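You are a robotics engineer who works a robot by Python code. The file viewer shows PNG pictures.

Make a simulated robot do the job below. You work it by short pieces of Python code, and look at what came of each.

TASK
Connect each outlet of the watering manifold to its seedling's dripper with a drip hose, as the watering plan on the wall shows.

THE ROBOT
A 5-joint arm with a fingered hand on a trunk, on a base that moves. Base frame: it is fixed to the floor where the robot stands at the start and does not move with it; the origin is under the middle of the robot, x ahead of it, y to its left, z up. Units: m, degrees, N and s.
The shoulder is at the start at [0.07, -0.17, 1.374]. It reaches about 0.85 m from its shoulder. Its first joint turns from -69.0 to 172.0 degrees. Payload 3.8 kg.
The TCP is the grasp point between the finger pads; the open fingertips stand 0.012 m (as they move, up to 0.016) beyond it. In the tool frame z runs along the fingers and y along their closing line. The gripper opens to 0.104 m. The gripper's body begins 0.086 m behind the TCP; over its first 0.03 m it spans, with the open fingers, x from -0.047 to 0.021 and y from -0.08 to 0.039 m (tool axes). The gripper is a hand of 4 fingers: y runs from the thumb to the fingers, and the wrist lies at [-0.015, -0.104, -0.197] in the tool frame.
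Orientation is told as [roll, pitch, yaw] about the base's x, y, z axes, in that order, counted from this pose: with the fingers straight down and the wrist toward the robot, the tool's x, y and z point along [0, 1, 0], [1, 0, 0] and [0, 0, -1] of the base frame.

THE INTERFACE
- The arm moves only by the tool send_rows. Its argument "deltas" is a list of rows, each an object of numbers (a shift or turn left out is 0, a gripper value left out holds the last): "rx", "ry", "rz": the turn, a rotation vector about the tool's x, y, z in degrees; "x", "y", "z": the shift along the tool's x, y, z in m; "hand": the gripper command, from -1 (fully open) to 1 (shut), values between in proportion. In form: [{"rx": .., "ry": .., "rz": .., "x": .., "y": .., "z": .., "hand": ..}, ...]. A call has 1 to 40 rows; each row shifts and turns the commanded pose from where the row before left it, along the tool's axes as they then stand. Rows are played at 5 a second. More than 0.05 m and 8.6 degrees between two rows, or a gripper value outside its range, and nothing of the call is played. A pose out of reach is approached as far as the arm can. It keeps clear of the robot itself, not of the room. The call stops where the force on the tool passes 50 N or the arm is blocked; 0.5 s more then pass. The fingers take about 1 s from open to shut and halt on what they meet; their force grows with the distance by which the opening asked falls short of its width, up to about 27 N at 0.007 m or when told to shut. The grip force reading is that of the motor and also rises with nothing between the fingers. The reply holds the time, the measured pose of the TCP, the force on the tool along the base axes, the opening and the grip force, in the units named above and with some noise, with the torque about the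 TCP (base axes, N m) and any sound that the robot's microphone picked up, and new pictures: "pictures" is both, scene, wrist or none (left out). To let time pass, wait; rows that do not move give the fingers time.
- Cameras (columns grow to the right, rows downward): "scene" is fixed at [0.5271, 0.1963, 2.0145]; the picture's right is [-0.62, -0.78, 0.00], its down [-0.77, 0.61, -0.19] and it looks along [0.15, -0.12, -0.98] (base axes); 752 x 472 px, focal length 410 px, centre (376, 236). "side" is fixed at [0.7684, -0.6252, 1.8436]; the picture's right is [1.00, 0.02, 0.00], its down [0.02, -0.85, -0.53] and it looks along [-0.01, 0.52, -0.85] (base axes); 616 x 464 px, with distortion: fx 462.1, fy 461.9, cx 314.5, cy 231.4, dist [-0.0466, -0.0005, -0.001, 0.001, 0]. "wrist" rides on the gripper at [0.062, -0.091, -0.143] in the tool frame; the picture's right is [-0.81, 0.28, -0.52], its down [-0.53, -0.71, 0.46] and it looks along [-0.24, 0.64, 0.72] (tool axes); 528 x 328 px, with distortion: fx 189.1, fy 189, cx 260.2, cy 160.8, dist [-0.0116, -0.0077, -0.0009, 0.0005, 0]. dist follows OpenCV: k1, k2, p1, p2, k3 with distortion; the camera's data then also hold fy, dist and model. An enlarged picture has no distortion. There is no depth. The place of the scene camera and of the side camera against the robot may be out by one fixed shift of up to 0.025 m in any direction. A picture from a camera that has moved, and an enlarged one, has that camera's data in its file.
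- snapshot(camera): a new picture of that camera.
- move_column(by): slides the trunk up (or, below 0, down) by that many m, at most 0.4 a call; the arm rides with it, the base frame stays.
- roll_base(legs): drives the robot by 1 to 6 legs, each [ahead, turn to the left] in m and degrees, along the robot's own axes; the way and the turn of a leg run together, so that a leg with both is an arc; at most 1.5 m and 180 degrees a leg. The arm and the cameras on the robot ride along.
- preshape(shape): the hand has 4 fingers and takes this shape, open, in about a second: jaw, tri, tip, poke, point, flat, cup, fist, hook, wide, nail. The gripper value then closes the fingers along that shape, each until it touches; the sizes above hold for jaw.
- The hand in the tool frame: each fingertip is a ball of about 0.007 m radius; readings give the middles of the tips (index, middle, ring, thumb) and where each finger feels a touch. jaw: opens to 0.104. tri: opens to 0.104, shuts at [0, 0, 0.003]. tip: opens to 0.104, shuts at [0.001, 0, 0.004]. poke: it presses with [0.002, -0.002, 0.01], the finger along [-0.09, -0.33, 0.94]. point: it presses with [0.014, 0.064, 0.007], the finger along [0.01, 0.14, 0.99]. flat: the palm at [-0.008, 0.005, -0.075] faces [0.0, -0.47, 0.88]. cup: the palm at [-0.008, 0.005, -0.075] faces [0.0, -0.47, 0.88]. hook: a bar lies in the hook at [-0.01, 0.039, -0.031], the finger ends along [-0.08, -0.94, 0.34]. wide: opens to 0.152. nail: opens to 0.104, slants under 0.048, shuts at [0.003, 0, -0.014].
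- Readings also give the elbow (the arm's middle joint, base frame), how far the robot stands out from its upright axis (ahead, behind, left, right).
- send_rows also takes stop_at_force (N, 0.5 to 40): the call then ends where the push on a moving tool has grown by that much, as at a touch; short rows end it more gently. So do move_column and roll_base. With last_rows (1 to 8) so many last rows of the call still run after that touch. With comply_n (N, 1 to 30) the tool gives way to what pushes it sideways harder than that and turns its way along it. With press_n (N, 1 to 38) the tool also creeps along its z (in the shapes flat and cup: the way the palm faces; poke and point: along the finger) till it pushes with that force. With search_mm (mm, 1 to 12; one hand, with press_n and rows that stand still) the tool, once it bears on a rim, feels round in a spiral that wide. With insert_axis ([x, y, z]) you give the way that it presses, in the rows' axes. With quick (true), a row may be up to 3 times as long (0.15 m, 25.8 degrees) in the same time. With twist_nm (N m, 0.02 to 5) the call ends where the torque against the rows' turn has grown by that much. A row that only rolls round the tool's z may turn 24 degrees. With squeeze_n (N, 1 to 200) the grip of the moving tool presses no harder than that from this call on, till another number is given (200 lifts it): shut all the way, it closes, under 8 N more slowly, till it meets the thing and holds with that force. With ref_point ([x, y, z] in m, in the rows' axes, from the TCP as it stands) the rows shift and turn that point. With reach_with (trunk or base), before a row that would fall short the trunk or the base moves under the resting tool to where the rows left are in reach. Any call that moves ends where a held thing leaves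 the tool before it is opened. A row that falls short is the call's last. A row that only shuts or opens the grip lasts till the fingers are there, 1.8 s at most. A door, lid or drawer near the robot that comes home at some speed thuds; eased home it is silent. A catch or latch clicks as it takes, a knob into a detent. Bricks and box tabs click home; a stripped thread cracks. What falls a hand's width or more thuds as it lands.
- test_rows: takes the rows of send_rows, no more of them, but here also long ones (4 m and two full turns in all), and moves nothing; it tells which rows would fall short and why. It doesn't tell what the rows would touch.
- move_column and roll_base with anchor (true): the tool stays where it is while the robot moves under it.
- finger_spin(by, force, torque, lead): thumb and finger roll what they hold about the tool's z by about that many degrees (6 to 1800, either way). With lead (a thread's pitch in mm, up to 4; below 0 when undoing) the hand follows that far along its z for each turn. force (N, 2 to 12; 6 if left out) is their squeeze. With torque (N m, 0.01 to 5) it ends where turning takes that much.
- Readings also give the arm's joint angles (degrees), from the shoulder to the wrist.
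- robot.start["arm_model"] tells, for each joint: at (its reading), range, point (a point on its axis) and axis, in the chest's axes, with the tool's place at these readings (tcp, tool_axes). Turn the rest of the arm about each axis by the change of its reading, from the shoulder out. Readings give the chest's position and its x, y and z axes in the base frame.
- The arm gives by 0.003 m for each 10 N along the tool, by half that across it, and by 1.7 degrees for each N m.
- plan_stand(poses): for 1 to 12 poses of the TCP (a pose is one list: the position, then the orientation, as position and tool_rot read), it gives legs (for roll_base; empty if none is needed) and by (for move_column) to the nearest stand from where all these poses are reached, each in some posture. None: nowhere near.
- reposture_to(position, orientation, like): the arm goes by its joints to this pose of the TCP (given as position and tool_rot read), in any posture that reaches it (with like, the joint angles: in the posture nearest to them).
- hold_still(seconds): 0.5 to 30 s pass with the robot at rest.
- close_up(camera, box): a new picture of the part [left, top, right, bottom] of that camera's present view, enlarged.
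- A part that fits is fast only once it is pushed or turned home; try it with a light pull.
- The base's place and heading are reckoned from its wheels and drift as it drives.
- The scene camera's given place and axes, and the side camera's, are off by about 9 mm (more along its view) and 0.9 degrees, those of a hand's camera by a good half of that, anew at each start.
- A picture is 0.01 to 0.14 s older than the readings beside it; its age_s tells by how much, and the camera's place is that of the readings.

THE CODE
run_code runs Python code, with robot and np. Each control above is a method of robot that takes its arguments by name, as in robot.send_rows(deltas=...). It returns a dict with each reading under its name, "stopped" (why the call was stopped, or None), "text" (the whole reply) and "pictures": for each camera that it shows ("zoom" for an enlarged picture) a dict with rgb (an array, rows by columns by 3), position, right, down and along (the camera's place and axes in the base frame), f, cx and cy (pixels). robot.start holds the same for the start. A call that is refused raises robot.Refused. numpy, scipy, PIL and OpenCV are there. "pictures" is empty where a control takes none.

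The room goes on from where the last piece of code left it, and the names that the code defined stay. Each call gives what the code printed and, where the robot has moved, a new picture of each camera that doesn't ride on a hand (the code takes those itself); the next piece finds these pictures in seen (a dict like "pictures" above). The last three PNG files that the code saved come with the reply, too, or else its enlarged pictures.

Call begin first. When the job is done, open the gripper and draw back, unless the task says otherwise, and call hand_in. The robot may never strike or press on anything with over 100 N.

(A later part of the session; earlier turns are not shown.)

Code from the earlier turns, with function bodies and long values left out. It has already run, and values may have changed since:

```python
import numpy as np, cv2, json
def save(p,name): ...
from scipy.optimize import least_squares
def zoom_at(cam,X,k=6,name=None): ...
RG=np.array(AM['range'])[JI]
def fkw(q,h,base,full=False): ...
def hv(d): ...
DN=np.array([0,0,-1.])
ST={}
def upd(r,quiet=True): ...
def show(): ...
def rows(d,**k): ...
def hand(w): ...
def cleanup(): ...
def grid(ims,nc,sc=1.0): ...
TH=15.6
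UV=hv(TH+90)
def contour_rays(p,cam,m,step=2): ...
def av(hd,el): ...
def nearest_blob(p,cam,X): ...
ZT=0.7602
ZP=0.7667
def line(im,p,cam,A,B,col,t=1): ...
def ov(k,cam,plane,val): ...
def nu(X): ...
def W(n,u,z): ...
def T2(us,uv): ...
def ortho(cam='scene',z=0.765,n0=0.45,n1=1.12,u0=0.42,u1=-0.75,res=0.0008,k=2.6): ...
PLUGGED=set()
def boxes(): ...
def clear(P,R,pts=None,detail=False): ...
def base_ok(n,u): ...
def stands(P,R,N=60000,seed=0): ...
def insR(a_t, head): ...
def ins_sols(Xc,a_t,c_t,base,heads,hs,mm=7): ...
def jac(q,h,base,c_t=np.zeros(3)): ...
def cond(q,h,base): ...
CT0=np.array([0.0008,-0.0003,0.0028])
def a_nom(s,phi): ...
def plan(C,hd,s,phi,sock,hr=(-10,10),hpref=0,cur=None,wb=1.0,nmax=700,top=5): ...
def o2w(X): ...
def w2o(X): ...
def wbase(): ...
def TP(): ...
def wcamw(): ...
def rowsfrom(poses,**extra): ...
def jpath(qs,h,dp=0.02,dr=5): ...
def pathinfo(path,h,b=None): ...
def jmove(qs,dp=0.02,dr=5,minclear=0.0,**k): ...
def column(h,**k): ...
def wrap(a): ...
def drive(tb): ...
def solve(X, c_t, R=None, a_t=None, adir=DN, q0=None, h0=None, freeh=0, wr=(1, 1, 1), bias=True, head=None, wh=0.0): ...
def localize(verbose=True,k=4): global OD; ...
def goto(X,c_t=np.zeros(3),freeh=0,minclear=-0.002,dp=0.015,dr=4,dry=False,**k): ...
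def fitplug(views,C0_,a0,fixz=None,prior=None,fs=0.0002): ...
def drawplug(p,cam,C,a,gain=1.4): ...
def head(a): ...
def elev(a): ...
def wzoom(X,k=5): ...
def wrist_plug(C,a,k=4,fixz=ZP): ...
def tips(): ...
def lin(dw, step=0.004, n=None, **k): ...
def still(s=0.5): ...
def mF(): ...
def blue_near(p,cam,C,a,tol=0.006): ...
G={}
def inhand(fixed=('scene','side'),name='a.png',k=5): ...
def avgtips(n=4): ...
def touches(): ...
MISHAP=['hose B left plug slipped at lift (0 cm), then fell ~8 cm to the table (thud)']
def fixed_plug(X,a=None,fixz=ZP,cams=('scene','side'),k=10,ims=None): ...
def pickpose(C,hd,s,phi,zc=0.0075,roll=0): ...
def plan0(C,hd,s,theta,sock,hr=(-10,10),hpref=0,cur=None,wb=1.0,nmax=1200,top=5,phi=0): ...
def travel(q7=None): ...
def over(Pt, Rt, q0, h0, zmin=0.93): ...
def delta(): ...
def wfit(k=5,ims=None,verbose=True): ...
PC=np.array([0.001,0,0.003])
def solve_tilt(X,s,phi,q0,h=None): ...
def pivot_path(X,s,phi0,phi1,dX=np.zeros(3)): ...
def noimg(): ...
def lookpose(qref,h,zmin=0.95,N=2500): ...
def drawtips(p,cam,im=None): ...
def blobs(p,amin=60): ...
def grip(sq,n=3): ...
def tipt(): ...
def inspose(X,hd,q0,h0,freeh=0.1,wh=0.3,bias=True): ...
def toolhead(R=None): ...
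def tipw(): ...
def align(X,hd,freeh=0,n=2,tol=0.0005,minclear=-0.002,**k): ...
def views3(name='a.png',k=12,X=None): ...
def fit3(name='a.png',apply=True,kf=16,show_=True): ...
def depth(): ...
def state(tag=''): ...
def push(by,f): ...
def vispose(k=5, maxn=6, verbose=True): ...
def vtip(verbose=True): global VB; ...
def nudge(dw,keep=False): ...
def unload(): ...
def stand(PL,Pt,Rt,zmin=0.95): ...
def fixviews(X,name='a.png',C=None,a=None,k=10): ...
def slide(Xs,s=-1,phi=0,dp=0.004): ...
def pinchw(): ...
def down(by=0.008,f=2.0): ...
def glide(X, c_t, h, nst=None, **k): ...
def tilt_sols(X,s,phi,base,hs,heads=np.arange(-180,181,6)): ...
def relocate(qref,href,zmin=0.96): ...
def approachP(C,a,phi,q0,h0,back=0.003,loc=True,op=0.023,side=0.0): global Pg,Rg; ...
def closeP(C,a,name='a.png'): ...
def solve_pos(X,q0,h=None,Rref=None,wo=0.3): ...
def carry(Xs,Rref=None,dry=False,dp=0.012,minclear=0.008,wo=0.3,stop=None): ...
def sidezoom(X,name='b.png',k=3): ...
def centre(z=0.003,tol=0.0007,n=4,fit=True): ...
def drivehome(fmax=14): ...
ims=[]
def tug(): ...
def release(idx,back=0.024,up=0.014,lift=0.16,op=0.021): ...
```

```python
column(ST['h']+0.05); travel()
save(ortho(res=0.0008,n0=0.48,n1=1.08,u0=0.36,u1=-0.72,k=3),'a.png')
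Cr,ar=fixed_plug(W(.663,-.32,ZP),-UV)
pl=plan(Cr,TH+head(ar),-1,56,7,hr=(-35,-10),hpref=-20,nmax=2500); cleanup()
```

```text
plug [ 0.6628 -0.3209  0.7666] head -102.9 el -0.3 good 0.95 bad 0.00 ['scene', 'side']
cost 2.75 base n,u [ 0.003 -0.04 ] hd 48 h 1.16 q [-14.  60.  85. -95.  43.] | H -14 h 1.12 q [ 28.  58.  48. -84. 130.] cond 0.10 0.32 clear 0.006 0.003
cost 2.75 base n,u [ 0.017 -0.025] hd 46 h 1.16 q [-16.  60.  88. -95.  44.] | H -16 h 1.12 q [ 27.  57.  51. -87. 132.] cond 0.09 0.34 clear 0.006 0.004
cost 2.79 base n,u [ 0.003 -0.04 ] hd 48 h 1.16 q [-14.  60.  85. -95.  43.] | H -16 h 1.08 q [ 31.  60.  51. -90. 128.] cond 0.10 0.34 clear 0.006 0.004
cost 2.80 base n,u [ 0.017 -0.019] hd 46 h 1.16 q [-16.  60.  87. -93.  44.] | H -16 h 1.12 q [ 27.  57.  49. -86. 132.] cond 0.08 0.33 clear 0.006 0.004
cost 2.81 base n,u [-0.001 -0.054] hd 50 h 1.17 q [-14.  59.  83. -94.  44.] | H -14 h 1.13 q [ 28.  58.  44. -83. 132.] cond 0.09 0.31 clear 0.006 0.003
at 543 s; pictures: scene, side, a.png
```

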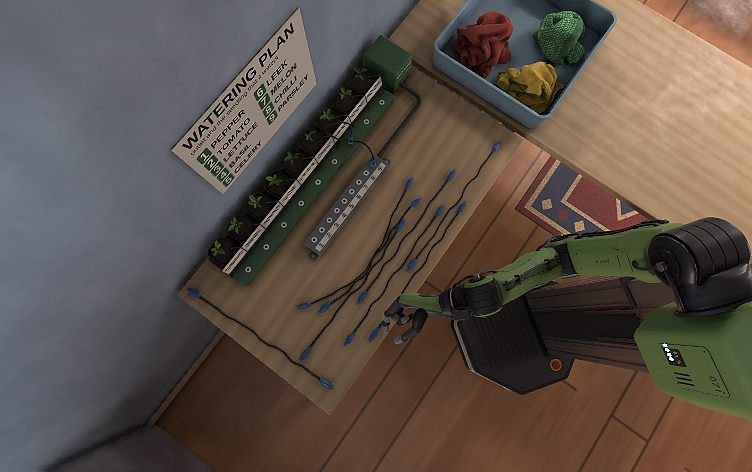

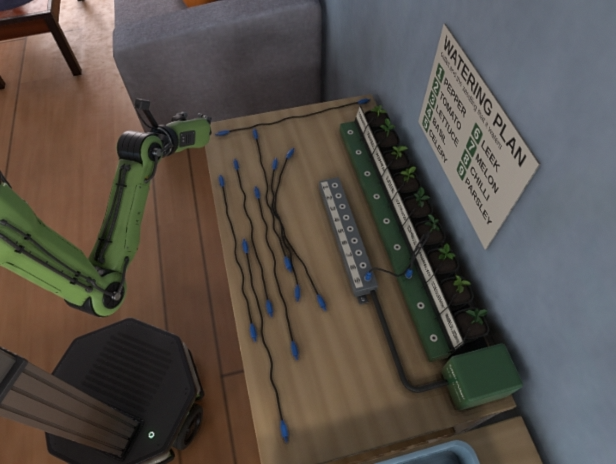

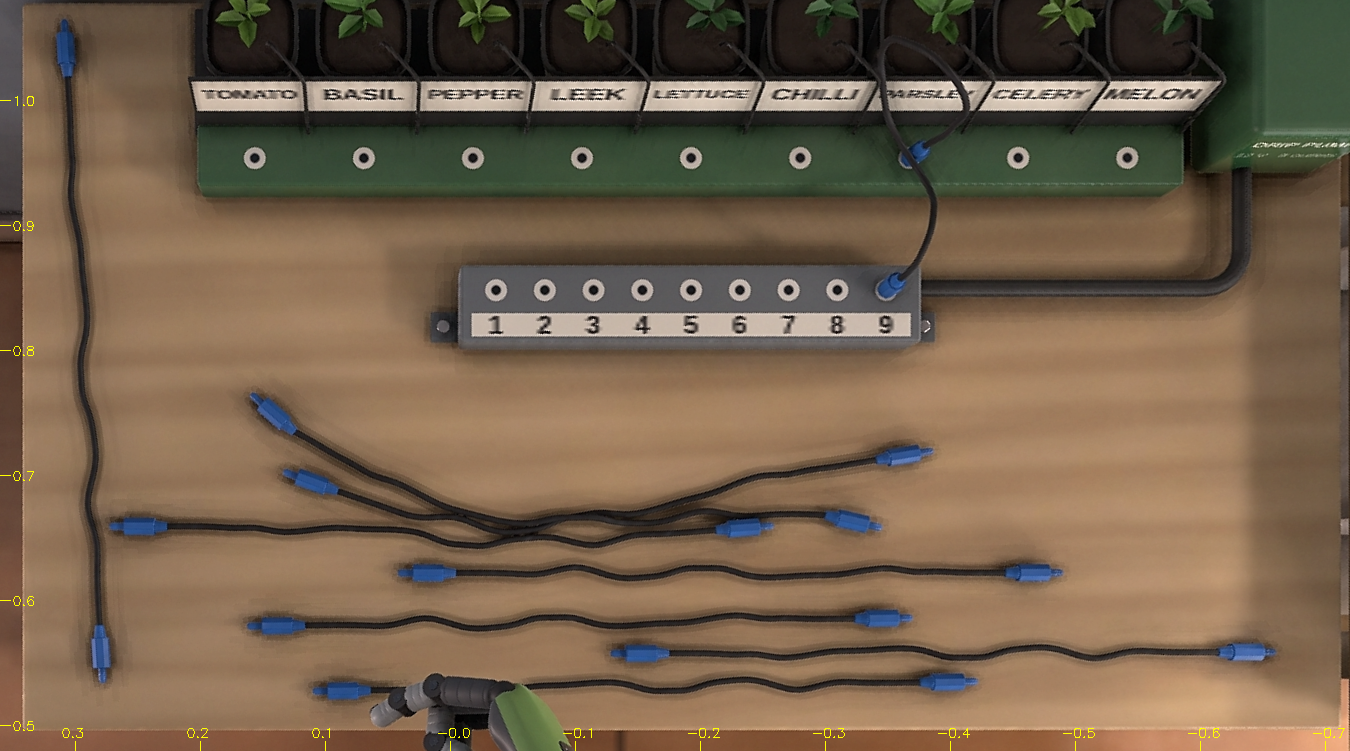

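```python
p=zoom_at('scene',W(.665,-.1,ZP),7); save(np.clip(p['rgb']*1.8,0,255).astype(np.uint8),'b.png')
PL=pl[1]; drive(PL['base'])
approachP(Cr,ar,56,PL['q'],PL['h'],back=0.004,op=0.022)
fixviews(Cr,'a.png',Cr,ar,k=12); cleanup()
```

```text
legs [[0.0, 36.364], [0.268, 0.0], [0.0, -45.396]]
pick q [-17.  60.  88. -95.  45.] h 1.168 rot err (tool) [-0. -0.  0.] clear (np.float64(0.00629434466342472), (np.int64(0), np.int64(0)))
look [-13.  62.  91. -79.  38.] 9
loc 11 of 11 shift [-0.0021 -0.0034 -0.2716] rms 0.41 pose fix [-0.0008 -0.0013 -0.4331] [0.0173 0.0157 0.0002] OD [-0.0002 -0.001   0.5579]
over: err [-0.4  0.4 15.5] rot [0.2 0.  0. ] F [ 0.1 -0.1 -0.2]
at 565 s; pictures: scene, side, b.png, a.png
```

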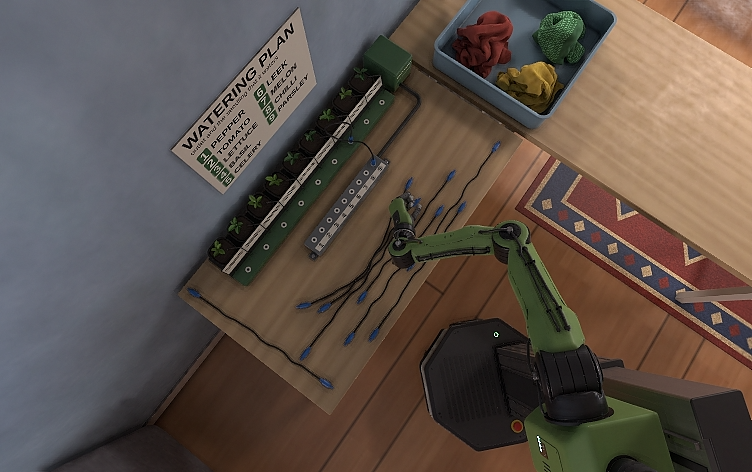

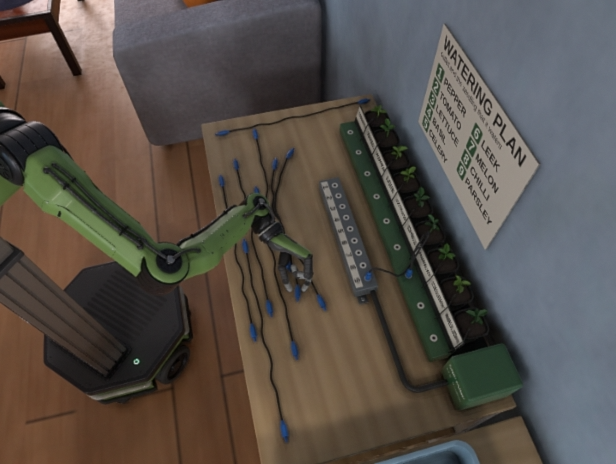

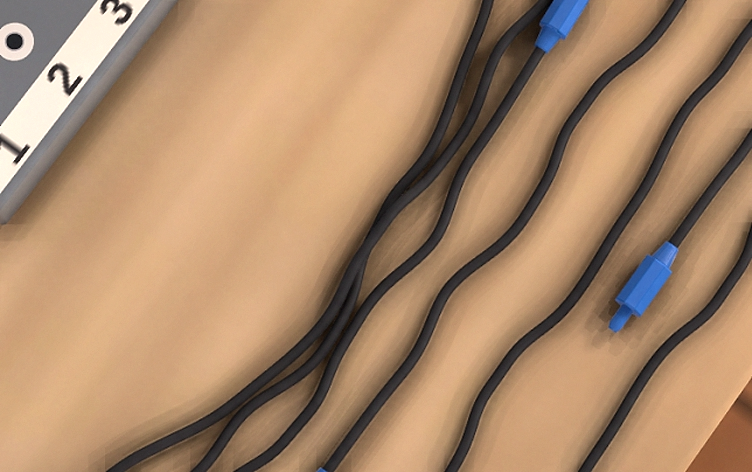

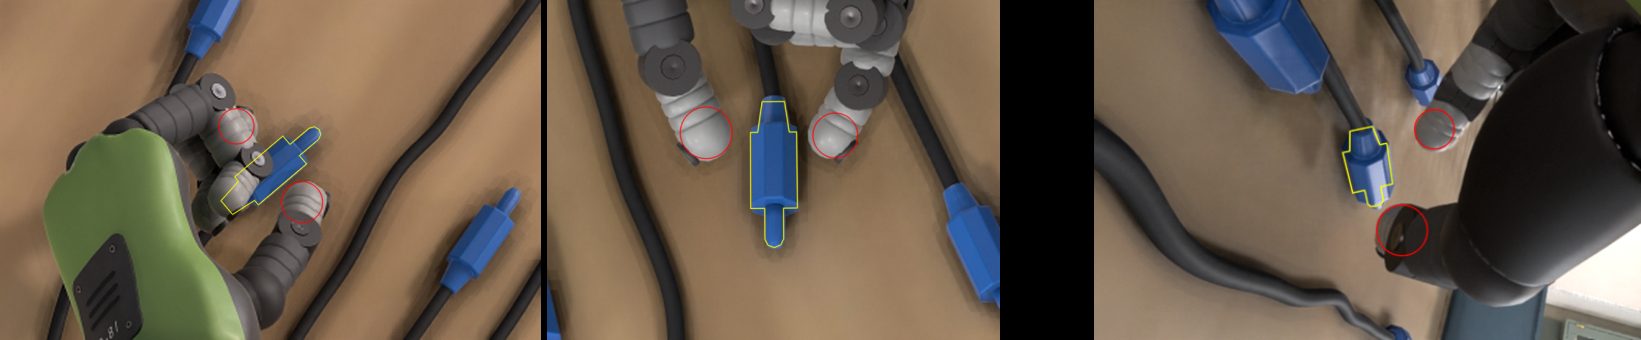

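```python
closeP(Cr,ar,'c.png')
def held(): return ST['w']>0.006
def tiltpath(X1,phi1,h=None,q0=None,verbose=True):
    P,R=TP(); X0=P+R@PC; phi0=np.degrees(np.arctan2(-R[2,0],-R[2,2])); q=ST['q'] if q0 is None else q0; qs=[]
    n=int(max(abs(phi1-phi0)/6,np.linalg.norm(X1-X0)/0.03,1)); b=wbase(); hh=ST['h'] if h is None else h
    for t in np.linspace(0,1,n+1)[1:]:
        X=X0+(X1-X0)*t; phi=phi0+(phi1-phi0)*t; qp=q
        def f(q):
            P,R=fkw(q,hh,b); return np.r_[(P+R@PC-X)/0.01,R[2,1]*57/4,(np.arctan2(-R[2,0],-R[2,2])*57.3-phi)/3,(q-qp)*0.06,np.maximum(0,8-np.minimum(q-RG[:,0],RG[:,1]-q))]
        q=least_squares(f,np.clip(q,RG[:,0]+1.01,RG[:,1]-1.01),bounds=(RG[:,0]+1,RG[:,1]-1)).x; qs.append(q)
    if verbose:
        for q in qs[::max(1,n//4)]+[qs[-1]]:
            P,R=fkw(q,hh,b); print('  ',q.round(),nu(P).round(3),'phi %.0f roll %.0f head %.0f'%(np.degrees(np.arctan2(-R[2,0],-R[2,2])),np.degrees(np.arcsin(R[2,1])),head(np.cross(R[:,1],-DN))))
    return qs
if held():
    column(ST['h']+0.1); still(); wfit()
    column(1.47); still(); wfit(); print(nu(pinchw()))
    qs=tiltpath(W(.68,-.25,1.2),56)
cleanup()
```

```text
down: pinch h 8.2 F [ 0.3  0.1 -0.6] free
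touch [([1.1, 6.2, 3.7], 'z 7.8'), None, None, ([-0.4, -7.5, 2.9], 'z 9.5')]
hand c [ 0.4 -0.1  7.1] ay 0.011 theta -34.0 good 0.42 bad 0.00 | el 0.0 head -102 | w 11.2 g 7.0 delta idx 1.4 th 3.0 along -3.8
hand c [ 0.3 -0.1  7.5] ay 0.010 theta -34.5 good 0.45 bad 0.00 | el 0.6 head -102 | w 11.2 g 7.0 delta idx 1.6 th 3.1 along -4.1
hand c [ 0.1 -0.   7. ] ay 0.032 theta -34.9 good 0.45 bad 0.00 | el 1.0 head -101 | w 9.2 g 27.2 delta idx 1.9 th 4.2 along -3.8
touch [([0.8, 7.0, 2.3], 'z 15.5'), None, None, ([0.3, -7.1, 2.4], 'z 15.8')]
t 574.5 P [ 0.7225 -0.1322  0.8763] rot [-56.1, -0.2, 2.2] q [-16.   59.9  88.  -95.4  44. ] h 1.2681 base [ 0.024  -0.0188 61.2231] F [-0.1  1.   0.1] w 0.0 g 18.4 stop the held thing left the tool; the commanded pose is now the measured one {'heard': 'thud'}
plug not seen in hand
plug not seen in hand
[ 0.6636 -0.3184  1.0755]
   [ -12.   61.   91. -101.   42.] [ 0.669 -0.299  1.108] phi 57 roll 1 head -104
   [  -7.   61.   92. -107.   38.] [ 0.673 -0.282  1.139] phi 57 roll 1 head -107
   [  -8.   64.   98. -107.   36.] [ 0.682 -0.263  1.166] phi 58 roll 2 head -100
   [  -9.   67.  104. -107.   34.] [ 0.689 -0.244  1.195] phi 59 roll 3 head -94
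   [  -9.   67.  104. -107.   34.] [ 0.689 -0.244  1.195] phi 59 roll 3 head -94
at 578 s; pictures: scene, side, c.png
```

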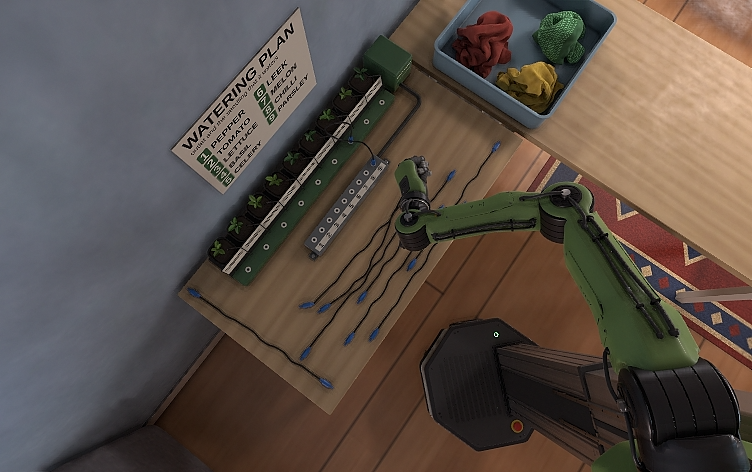

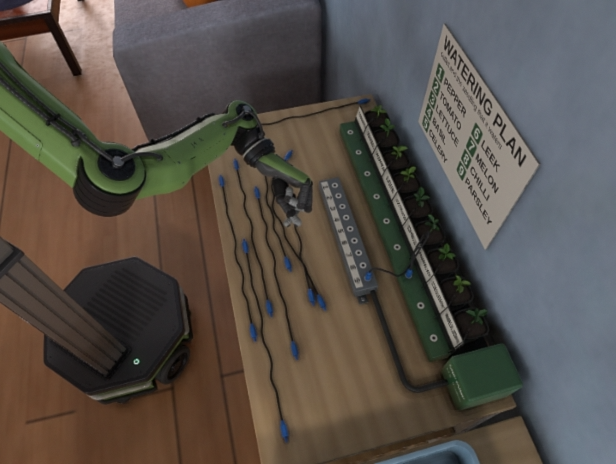

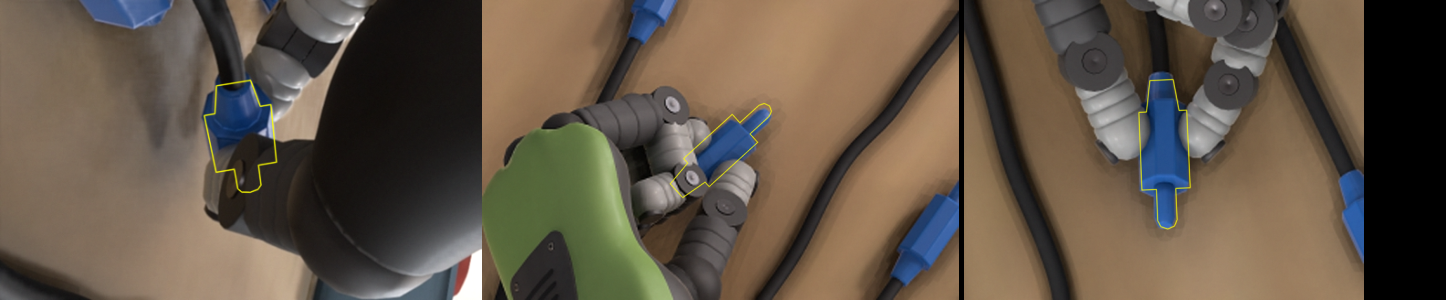

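```python
MISHAP.append('hose C right plug popped out, fell ~10 cm to the table')
rows([{'hand':hand(0.022)},{},{}]); travel()
save(ortho(res=0.0005,n0=0.5,n1=0.88,u0=0.28,u1=-0.5,k=4.5),'a.png')
save(zoom_at('side',W(.7,-.33,ZP),8),'b.png'); cleanup()
```

```text
at 585 s; pictures: scene, side, a.png, b.png
```

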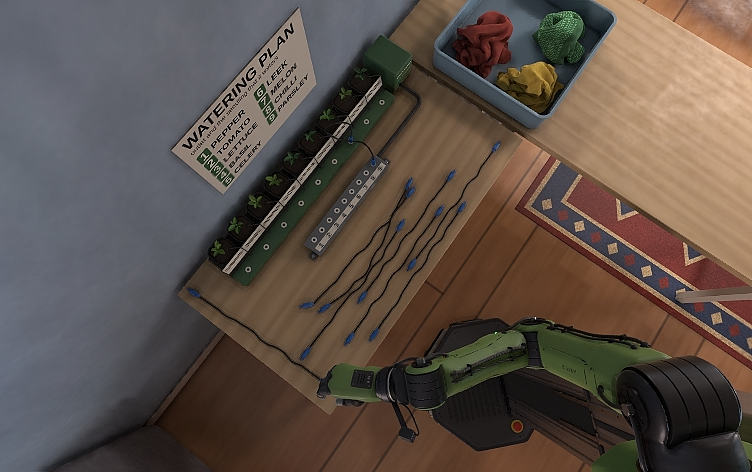

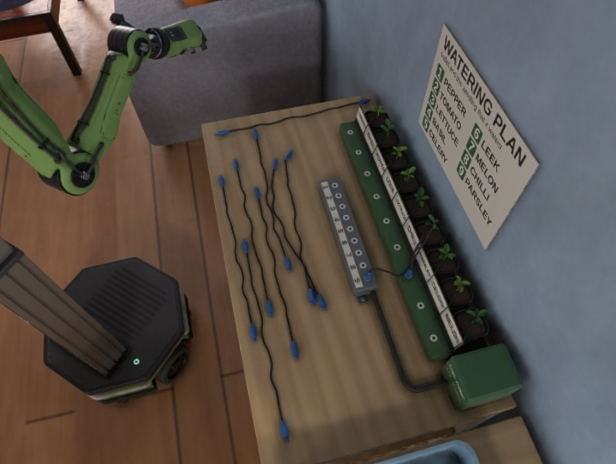

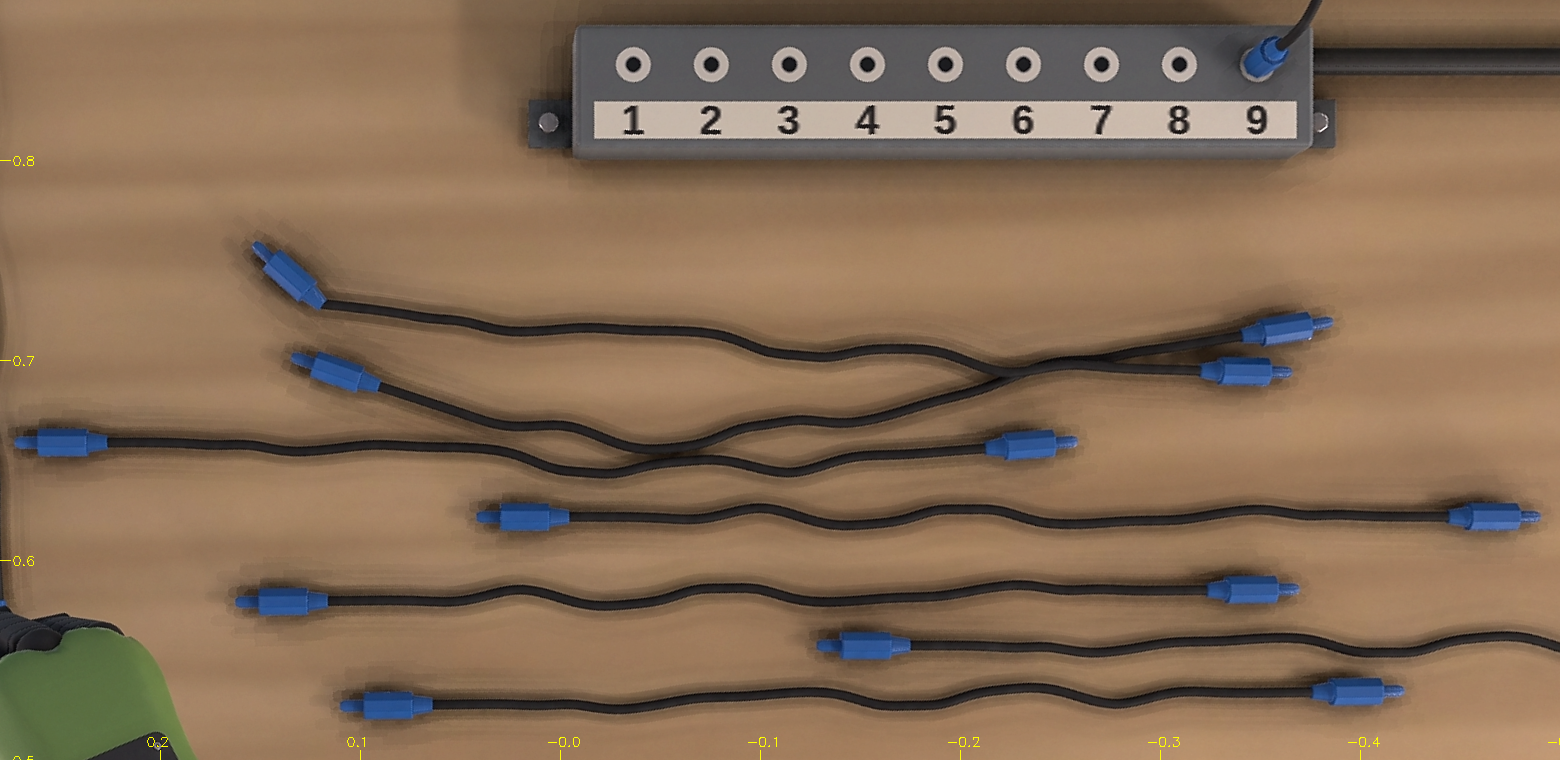

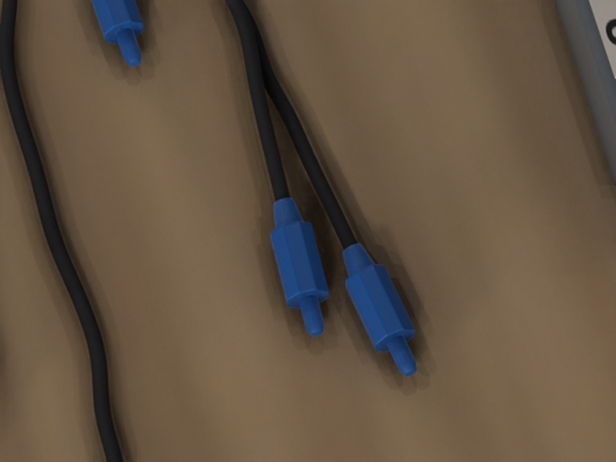

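```python
b=wbase(); Xs=W(.695,-.382,ZT+0.0105)
for phi in (0,15,30):
    print(phi,[(round(x[0]),round(x[1],2),x[2].round().astype(int).tolist()) for x in tilt_sols(Xs,-1,phi,b,np.arange(1.1,1.45,0.06)) if -125<x[0]<-55])
noimg()
```

```text
0 [(-70, np.float64(1.22), [-52, 78, 48, 26, 98])]
15 []
30 [(-117, np.float64(1.34), [9, 47, 26, -45, 51]), (-66, np.float64(1.28), [-40, 66, 64, -15, 61])]
at 585 s; pictures: z.png
```

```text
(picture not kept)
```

```python
def lowpoint(P,R):
    pts=np.array([[x,y,0.0122] for x in (-0.005,0.004) for y in (-0.011,0.009)]); return (P+pts@R.T)[:,2].min()
def poke(Xa,Xb,q0,h0,w=0.0):
    rows([{'hand':hand(w) if w>0 else 0.97},{},{}],squeeze_n=3)
    q,e=solve_pos(Xa,np.array(q0,float),h0); Rr=fkw(q,h0,wbase())[1]
    if ST['h']<h0+0.15: column(min(1.48,h0+0.2))
    jmove([q],dp=0.03,dr=7,minclear=0.03); column(h0+0.03); still()
    X=pinchw(); carry([np.r_[Xa[:2],X[2]]],Rref=Rr,wo=0.5)
    down(0.04,2.0); upd(robot.move_column(by=0.0015)); still(); z=pinchw()[2]
    carry([np.r_[Xb[:2],z]],dp=0.003,minclear=-0.002,wo=0.5); touches(); print('low point',(lowpoint(*TP())-ZT)*1000)
    column(ST['h']+0.06); still()
poke(Xs,W(.738,-.385,0),[-52,78,48,26,98],1.22)
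rows([{'hand':hand(0.022)},{},{}],squeeze_n=200); column(ST['h']+0.12); still()
save(grid([zoom_at('side',W(.7,-.33,ZP),7),zoom_at('scene',W(.7,-.33,ZP),7)],2,0.8),'b.png'); cleanup()
```

```text
wp [ 0.695 -0.382  0.802] q [-52.  77.  48.  28.  96.] err 0.0 clear 0.050 plug head -64 el -55
down: pinch h 8.6 F [-0.3 -0.3  0.8] stop
  wp [ 0.738 -0.385  0.771] q [-45.  75.  51.  10. 100.] err 0.7 clear 0.018 plug head -69 el -51
low point 0.6892976816221807
at 612 s; pictures: scene, side, b.png
```

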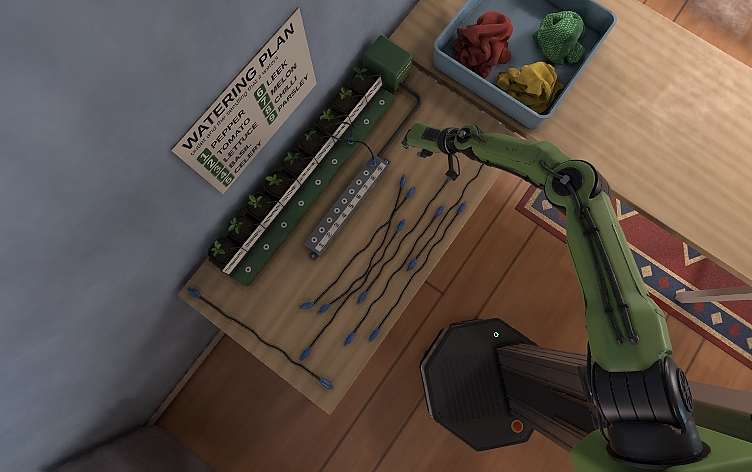

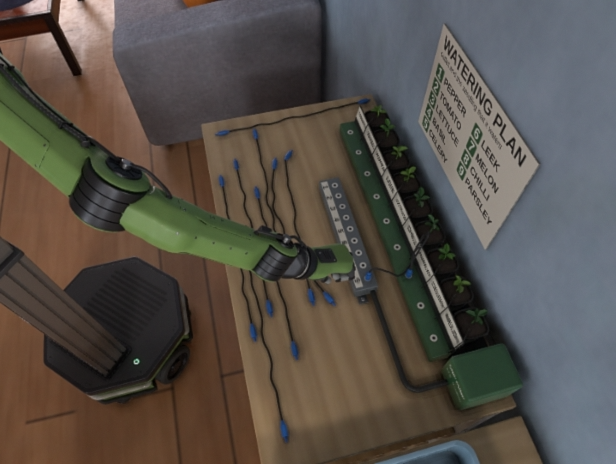

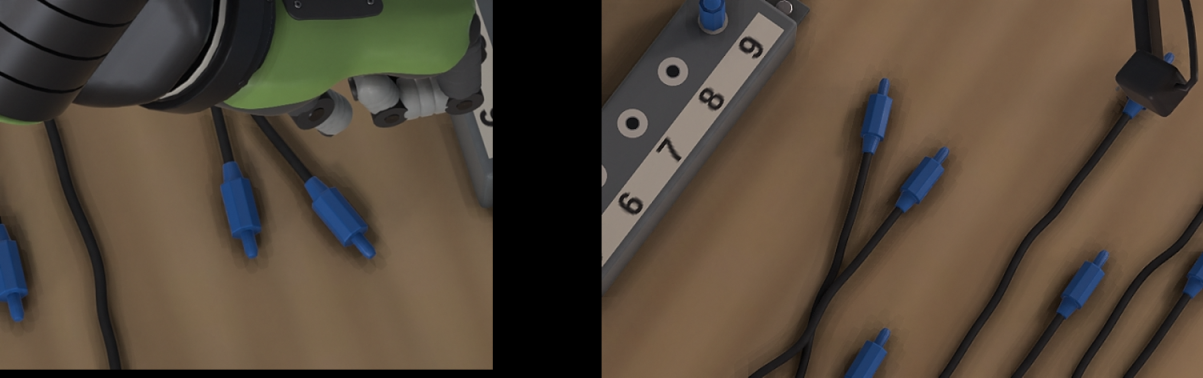

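```python
import inspect
print(show())
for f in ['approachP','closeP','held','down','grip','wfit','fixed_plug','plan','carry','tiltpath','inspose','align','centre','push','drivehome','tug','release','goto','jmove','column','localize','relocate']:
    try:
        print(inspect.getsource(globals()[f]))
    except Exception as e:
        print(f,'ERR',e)
```

```text
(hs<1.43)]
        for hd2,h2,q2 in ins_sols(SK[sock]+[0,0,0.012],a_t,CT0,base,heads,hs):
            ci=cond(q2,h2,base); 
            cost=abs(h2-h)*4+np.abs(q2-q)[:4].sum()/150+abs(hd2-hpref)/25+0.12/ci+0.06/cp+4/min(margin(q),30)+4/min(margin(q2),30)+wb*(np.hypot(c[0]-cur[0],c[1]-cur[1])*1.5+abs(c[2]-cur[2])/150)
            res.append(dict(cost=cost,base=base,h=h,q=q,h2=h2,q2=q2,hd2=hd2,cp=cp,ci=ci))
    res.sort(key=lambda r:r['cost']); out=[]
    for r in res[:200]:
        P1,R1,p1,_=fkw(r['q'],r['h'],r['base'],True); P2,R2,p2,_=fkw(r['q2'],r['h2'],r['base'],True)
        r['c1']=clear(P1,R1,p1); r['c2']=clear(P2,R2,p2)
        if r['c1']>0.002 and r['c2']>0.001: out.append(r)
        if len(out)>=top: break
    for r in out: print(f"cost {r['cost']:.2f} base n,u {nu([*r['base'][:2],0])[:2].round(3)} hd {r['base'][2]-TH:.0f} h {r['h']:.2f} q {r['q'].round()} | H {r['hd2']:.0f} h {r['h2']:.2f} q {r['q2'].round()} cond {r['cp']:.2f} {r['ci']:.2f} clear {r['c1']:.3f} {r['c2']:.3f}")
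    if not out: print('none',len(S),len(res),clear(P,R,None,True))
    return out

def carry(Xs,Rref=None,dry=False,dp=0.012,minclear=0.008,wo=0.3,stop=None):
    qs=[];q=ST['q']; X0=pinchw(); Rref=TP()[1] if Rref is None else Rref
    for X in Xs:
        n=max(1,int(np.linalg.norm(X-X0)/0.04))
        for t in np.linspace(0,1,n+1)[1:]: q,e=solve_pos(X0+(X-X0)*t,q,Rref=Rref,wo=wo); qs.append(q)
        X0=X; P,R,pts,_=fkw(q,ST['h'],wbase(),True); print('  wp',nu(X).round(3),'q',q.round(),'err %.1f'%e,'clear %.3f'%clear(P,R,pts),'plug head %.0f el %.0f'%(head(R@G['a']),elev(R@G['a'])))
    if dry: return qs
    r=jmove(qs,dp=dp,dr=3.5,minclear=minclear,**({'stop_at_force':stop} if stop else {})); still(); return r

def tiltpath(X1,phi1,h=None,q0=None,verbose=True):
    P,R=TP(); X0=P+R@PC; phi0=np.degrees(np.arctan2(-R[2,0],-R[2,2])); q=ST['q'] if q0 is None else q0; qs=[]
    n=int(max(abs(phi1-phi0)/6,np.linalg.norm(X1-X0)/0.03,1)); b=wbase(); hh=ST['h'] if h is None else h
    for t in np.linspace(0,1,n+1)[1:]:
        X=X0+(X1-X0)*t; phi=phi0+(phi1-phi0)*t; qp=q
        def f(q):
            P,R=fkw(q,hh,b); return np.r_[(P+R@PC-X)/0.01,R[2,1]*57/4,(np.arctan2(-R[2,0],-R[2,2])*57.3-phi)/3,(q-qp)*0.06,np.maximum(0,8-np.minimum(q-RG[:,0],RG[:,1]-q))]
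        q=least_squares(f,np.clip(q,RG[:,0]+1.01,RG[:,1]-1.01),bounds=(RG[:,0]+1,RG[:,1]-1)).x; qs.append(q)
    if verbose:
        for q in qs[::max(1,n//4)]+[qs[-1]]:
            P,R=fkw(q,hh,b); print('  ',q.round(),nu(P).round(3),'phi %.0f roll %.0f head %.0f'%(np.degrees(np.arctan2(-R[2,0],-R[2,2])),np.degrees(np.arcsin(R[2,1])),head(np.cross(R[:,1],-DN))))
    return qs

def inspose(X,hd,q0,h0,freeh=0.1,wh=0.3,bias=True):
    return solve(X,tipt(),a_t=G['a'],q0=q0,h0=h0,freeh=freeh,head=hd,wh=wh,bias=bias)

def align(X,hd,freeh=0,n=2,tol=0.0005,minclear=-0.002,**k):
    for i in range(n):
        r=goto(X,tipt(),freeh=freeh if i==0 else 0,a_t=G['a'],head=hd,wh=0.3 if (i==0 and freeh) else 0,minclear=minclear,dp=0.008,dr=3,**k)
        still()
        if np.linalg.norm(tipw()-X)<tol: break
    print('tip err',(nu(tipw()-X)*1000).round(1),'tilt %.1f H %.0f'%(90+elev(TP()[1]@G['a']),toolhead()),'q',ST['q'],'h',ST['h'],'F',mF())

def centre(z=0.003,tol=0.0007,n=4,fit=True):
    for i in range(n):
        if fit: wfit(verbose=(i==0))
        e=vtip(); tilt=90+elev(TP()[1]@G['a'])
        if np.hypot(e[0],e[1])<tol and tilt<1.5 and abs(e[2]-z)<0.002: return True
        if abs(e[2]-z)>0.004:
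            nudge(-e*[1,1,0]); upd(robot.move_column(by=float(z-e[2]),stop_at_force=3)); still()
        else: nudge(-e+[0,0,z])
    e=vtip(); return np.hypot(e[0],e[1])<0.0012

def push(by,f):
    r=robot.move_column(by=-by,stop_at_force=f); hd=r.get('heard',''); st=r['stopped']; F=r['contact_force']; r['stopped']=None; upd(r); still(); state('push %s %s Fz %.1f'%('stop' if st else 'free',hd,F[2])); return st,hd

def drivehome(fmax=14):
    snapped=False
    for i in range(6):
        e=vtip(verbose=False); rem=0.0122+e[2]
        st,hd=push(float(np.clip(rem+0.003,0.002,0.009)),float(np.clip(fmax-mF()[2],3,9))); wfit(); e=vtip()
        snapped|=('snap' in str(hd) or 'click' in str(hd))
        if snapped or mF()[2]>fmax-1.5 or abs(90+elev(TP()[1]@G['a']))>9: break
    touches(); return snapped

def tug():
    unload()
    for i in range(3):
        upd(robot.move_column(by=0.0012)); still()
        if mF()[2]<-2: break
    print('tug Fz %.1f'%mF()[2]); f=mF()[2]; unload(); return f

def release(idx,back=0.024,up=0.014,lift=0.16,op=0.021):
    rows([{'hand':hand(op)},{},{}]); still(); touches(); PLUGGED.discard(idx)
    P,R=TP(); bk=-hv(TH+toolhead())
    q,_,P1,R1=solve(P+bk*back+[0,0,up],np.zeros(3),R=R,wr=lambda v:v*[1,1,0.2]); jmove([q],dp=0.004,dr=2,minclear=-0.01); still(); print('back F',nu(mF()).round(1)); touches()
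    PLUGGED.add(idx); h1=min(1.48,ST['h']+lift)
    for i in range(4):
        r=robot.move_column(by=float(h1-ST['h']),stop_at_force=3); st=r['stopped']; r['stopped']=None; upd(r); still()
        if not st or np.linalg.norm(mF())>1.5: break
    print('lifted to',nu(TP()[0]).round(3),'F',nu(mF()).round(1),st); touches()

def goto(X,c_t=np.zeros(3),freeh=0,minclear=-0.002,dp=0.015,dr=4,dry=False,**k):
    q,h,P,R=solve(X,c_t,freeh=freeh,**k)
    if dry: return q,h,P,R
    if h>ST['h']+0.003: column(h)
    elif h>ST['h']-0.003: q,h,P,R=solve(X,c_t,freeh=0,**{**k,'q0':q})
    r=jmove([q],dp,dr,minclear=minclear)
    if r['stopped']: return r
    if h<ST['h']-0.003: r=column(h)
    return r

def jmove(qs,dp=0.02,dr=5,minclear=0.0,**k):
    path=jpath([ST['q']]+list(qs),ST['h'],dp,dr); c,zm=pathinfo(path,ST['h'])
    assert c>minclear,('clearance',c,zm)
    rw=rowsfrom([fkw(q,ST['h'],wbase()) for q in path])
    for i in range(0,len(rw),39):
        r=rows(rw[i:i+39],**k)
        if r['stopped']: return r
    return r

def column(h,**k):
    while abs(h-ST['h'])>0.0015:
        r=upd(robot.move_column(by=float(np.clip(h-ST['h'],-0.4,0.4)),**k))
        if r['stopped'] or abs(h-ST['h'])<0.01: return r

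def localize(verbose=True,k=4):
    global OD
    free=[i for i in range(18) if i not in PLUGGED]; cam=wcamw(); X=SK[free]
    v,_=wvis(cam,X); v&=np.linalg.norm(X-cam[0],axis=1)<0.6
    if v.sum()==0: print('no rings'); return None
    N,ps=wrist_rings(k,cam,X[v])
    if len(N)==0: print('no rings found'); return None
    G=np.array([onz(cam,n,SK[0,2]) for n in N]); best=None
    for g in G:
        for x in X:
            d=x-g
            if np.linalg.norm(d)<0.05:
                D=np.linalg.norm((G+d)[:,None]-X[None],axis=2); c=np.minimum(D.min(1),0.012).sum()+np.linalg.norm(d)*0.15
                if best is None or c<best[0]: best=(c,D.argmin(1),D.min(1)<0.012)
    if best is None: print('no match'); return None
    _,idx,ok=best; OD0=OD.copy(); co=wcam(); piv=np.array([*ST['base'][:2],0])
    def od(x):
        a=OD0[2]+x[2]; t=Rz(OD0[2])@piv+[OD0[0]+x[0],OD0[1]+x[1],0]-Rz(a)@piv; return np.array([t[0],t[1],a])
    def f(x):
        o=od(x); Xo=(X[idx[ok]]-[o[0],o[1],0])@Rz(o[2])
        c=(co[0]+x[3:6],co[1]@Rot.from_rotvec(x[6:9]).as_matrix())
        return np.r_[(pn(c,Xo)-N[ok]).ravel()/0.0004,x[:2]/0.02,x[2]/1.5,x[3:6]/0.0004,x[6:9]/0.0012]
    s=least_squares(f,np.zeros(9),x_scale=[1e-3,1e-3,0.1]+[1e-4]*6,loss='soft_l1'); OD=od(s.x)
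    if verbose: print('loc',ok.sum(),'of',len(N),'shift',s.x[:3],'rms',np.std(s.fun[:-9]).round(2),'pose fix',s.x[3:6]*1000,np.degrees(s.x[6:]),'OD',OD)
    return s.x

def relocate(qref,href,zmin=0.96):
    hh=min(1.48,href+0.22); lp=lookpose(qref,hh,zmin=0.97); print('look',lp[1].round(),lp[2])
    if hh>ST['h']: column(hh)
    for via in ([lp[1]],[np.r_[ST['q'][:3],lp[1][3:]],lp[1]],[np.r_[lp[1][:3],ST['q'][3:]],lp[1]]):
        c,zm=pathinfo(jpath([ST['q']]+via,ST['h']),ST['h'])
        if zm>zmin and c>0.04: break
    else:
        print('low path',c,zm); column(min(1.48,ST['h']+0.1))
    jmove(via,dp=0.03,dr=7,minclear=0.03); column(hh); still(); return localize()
at 612 s; pictures: none, as the robot has not moved
```

```python
print(show())
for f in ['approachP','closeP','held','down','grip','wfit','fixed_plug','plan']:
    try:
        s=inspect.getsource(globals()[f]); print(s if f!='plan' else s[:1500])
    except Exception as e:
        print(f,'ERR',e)
```

```text
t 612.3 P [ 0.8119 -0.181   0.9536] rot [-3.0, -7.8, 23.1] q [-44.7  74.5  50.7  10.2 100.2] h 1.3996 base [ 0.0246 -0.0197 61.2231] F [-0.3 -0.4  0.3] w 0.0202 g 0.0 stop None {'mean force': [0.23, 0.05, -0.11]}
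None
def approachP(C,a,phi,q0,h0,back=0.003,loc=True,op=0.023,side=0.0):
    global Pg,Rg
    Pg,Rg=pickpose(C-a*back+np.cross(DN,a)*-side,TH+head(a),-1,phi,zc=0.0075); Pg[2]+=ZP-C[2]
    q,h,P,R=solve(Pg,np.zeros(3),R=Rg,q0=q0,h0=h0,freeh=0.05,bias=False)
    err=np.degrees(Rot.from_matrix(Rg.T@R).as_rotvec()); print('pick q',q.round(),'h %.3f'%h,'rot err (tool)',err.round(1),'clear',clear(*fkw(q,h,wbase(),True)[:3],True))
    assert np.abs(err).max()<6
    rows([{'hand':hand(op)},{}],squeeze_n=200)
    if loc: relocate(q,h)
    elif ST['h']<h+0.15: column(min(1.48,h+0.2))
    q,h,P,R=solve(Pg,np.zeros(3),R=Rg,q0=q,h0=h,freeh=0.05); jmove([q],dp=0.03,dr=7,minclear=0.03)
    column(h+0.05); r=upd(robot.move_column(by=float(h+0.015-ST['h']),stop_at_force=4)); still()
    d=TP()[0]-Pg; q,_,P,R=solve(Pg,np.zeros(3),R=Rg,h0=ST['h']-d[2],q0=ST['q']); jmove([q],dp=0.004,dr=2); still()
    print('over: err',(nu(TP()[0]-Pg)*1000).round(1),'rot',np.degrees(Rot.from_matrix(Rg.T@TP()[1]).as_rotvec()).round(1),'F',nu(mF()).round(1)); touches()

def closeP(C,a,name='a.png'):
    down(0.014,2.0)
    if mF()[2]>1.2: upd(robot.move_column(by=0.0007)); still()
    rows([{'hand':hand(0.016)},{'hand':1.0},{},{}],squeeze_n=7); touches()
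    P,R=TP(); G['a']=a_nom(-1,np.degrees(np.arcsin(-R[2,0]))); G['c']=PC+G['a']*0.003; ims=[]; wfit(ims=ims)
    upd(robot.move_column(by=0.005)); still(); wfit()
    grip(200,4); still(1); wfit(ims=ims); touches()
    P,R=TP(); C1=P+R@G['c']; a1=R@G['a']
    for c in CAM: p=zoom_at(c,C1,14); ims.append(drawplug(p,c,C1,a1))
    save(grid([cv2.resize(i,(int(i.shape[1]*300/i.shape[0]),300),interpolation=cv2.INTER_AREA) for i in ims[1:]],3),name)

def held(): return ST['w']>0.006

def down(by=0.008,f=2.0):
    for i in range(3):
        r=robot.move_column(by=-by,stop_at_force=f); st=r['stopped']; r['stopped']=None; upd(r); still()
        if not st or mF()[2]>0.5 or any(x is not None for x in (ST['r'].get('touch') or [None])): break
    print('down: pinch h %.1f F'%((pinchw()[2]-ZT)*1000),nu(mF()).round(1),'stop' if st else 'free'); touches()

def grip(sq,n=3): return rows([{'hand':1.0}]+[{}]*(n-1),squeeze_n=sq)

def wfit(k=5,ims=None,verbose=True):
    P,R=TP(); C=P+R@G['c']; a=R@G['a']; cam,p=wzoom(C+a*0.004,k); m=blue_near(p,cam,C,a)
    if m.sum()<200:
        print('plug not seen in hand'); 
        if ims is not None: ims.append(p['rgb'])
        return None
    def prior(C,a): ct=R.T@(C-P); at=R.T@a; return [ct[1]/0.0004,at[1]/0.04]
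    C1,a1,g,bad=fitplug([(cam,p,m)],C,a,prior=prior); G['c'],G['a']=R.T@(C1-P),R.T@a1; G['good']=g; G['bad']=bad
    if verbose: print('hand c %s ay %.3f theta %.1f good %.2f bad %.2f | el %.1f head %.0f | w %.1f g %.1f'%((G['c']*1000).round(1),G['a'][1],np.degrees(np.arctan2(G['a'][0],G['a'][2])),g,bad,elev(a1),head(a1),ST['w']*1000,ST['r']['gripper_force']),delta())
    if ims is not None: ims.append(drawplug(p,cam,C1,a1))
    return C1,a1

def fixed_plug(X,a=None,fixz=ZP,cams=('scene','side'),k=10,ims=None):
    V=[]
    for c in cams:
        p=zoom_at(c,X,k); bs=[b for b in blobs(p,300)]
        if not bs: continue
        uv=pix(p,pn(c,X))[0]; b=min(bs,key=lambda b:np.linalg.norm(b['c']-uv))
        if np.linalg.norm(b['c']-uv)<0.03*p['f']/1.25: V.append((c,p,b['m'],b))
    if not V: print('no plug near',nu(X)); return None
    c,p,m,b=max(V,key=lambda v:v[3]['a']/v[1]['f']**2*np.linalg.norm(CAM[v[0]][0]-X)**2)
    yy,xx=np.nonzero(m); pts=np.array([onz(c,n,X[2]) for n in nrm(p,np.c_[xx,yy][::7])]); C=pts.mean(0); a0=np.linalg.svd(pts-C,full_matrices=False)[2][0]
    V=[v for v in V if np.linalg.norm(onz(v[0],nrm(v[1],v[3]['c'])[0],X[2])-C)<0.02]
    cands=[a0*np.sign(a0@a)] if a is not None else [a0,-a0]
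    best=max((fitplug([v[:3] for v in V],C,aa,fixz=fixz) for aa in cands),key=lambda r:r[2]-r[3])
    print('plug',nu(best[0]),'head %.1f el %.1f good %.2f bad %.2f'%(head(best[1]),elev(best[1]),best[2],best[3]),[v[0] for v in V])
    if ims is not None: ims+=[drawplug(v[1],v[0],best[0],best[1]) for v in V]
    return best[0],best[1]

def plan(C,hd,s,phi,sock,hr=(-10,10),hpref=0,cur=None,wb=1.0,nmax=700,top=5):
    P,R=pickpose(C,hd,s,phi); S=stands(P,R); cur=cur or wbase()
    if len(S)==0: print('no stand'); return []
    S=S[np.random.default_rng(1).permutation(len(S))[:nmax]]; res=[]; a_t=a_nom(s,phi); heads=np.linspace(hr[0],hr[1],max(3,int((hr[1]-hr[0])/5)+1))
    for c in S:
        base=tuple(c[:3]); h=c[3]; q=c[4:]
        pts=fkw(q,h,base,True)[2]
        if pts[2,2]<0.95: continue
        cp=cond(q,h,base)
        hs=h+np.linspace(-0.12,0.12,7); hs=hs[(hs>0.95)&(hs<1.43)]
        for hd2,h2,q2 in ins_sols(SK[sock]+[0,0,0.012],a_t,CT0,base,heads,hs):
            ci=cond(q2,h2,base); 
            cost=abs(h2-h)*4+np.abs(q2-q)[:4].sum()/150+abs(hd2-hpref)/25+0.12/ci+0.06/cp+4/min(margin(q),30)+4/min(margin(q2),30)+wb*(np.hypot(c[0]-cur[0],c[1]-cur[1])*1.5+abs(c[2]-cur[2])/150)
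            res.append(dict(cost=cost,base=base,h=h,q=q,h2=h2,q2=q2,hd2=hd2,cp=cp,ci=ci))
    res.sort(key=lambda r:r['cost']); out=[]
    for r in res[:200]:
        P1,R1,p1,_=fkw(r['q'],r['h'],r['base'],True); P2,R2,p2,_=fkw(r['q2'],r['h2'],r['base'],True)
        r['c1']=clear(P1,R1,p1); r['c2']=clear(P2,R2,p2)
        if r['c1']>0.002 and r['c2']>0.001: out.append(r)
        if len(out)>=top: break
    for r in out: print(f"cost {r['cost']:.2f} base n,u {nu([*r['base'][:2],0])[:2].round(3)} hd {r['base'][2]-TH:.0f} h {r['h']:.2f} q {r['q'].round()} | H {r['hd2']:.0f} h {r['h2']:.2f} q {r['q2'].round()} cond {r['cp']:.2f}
at 612 s; pictures: none, as the robot has not moved
```

```python
save(ortho(),'a.png'); ims=[]
r=fixed_plug(W(.694,-.34,ZP),-UV,ims=ims); 
save(grid(ims,2),'b.png'); cleanup()
print(PC,CT0)
```

```text
plug [ 0.6942 -0.3408  0.7668] head -91.1 el -0.4 good 0.90 bad 0.00 ['scene', 'side']
[0.001 0.    0.003] [ 0.0008 -0.0003  0.0028]
at 612 s; pictures: a.png, b.png
```

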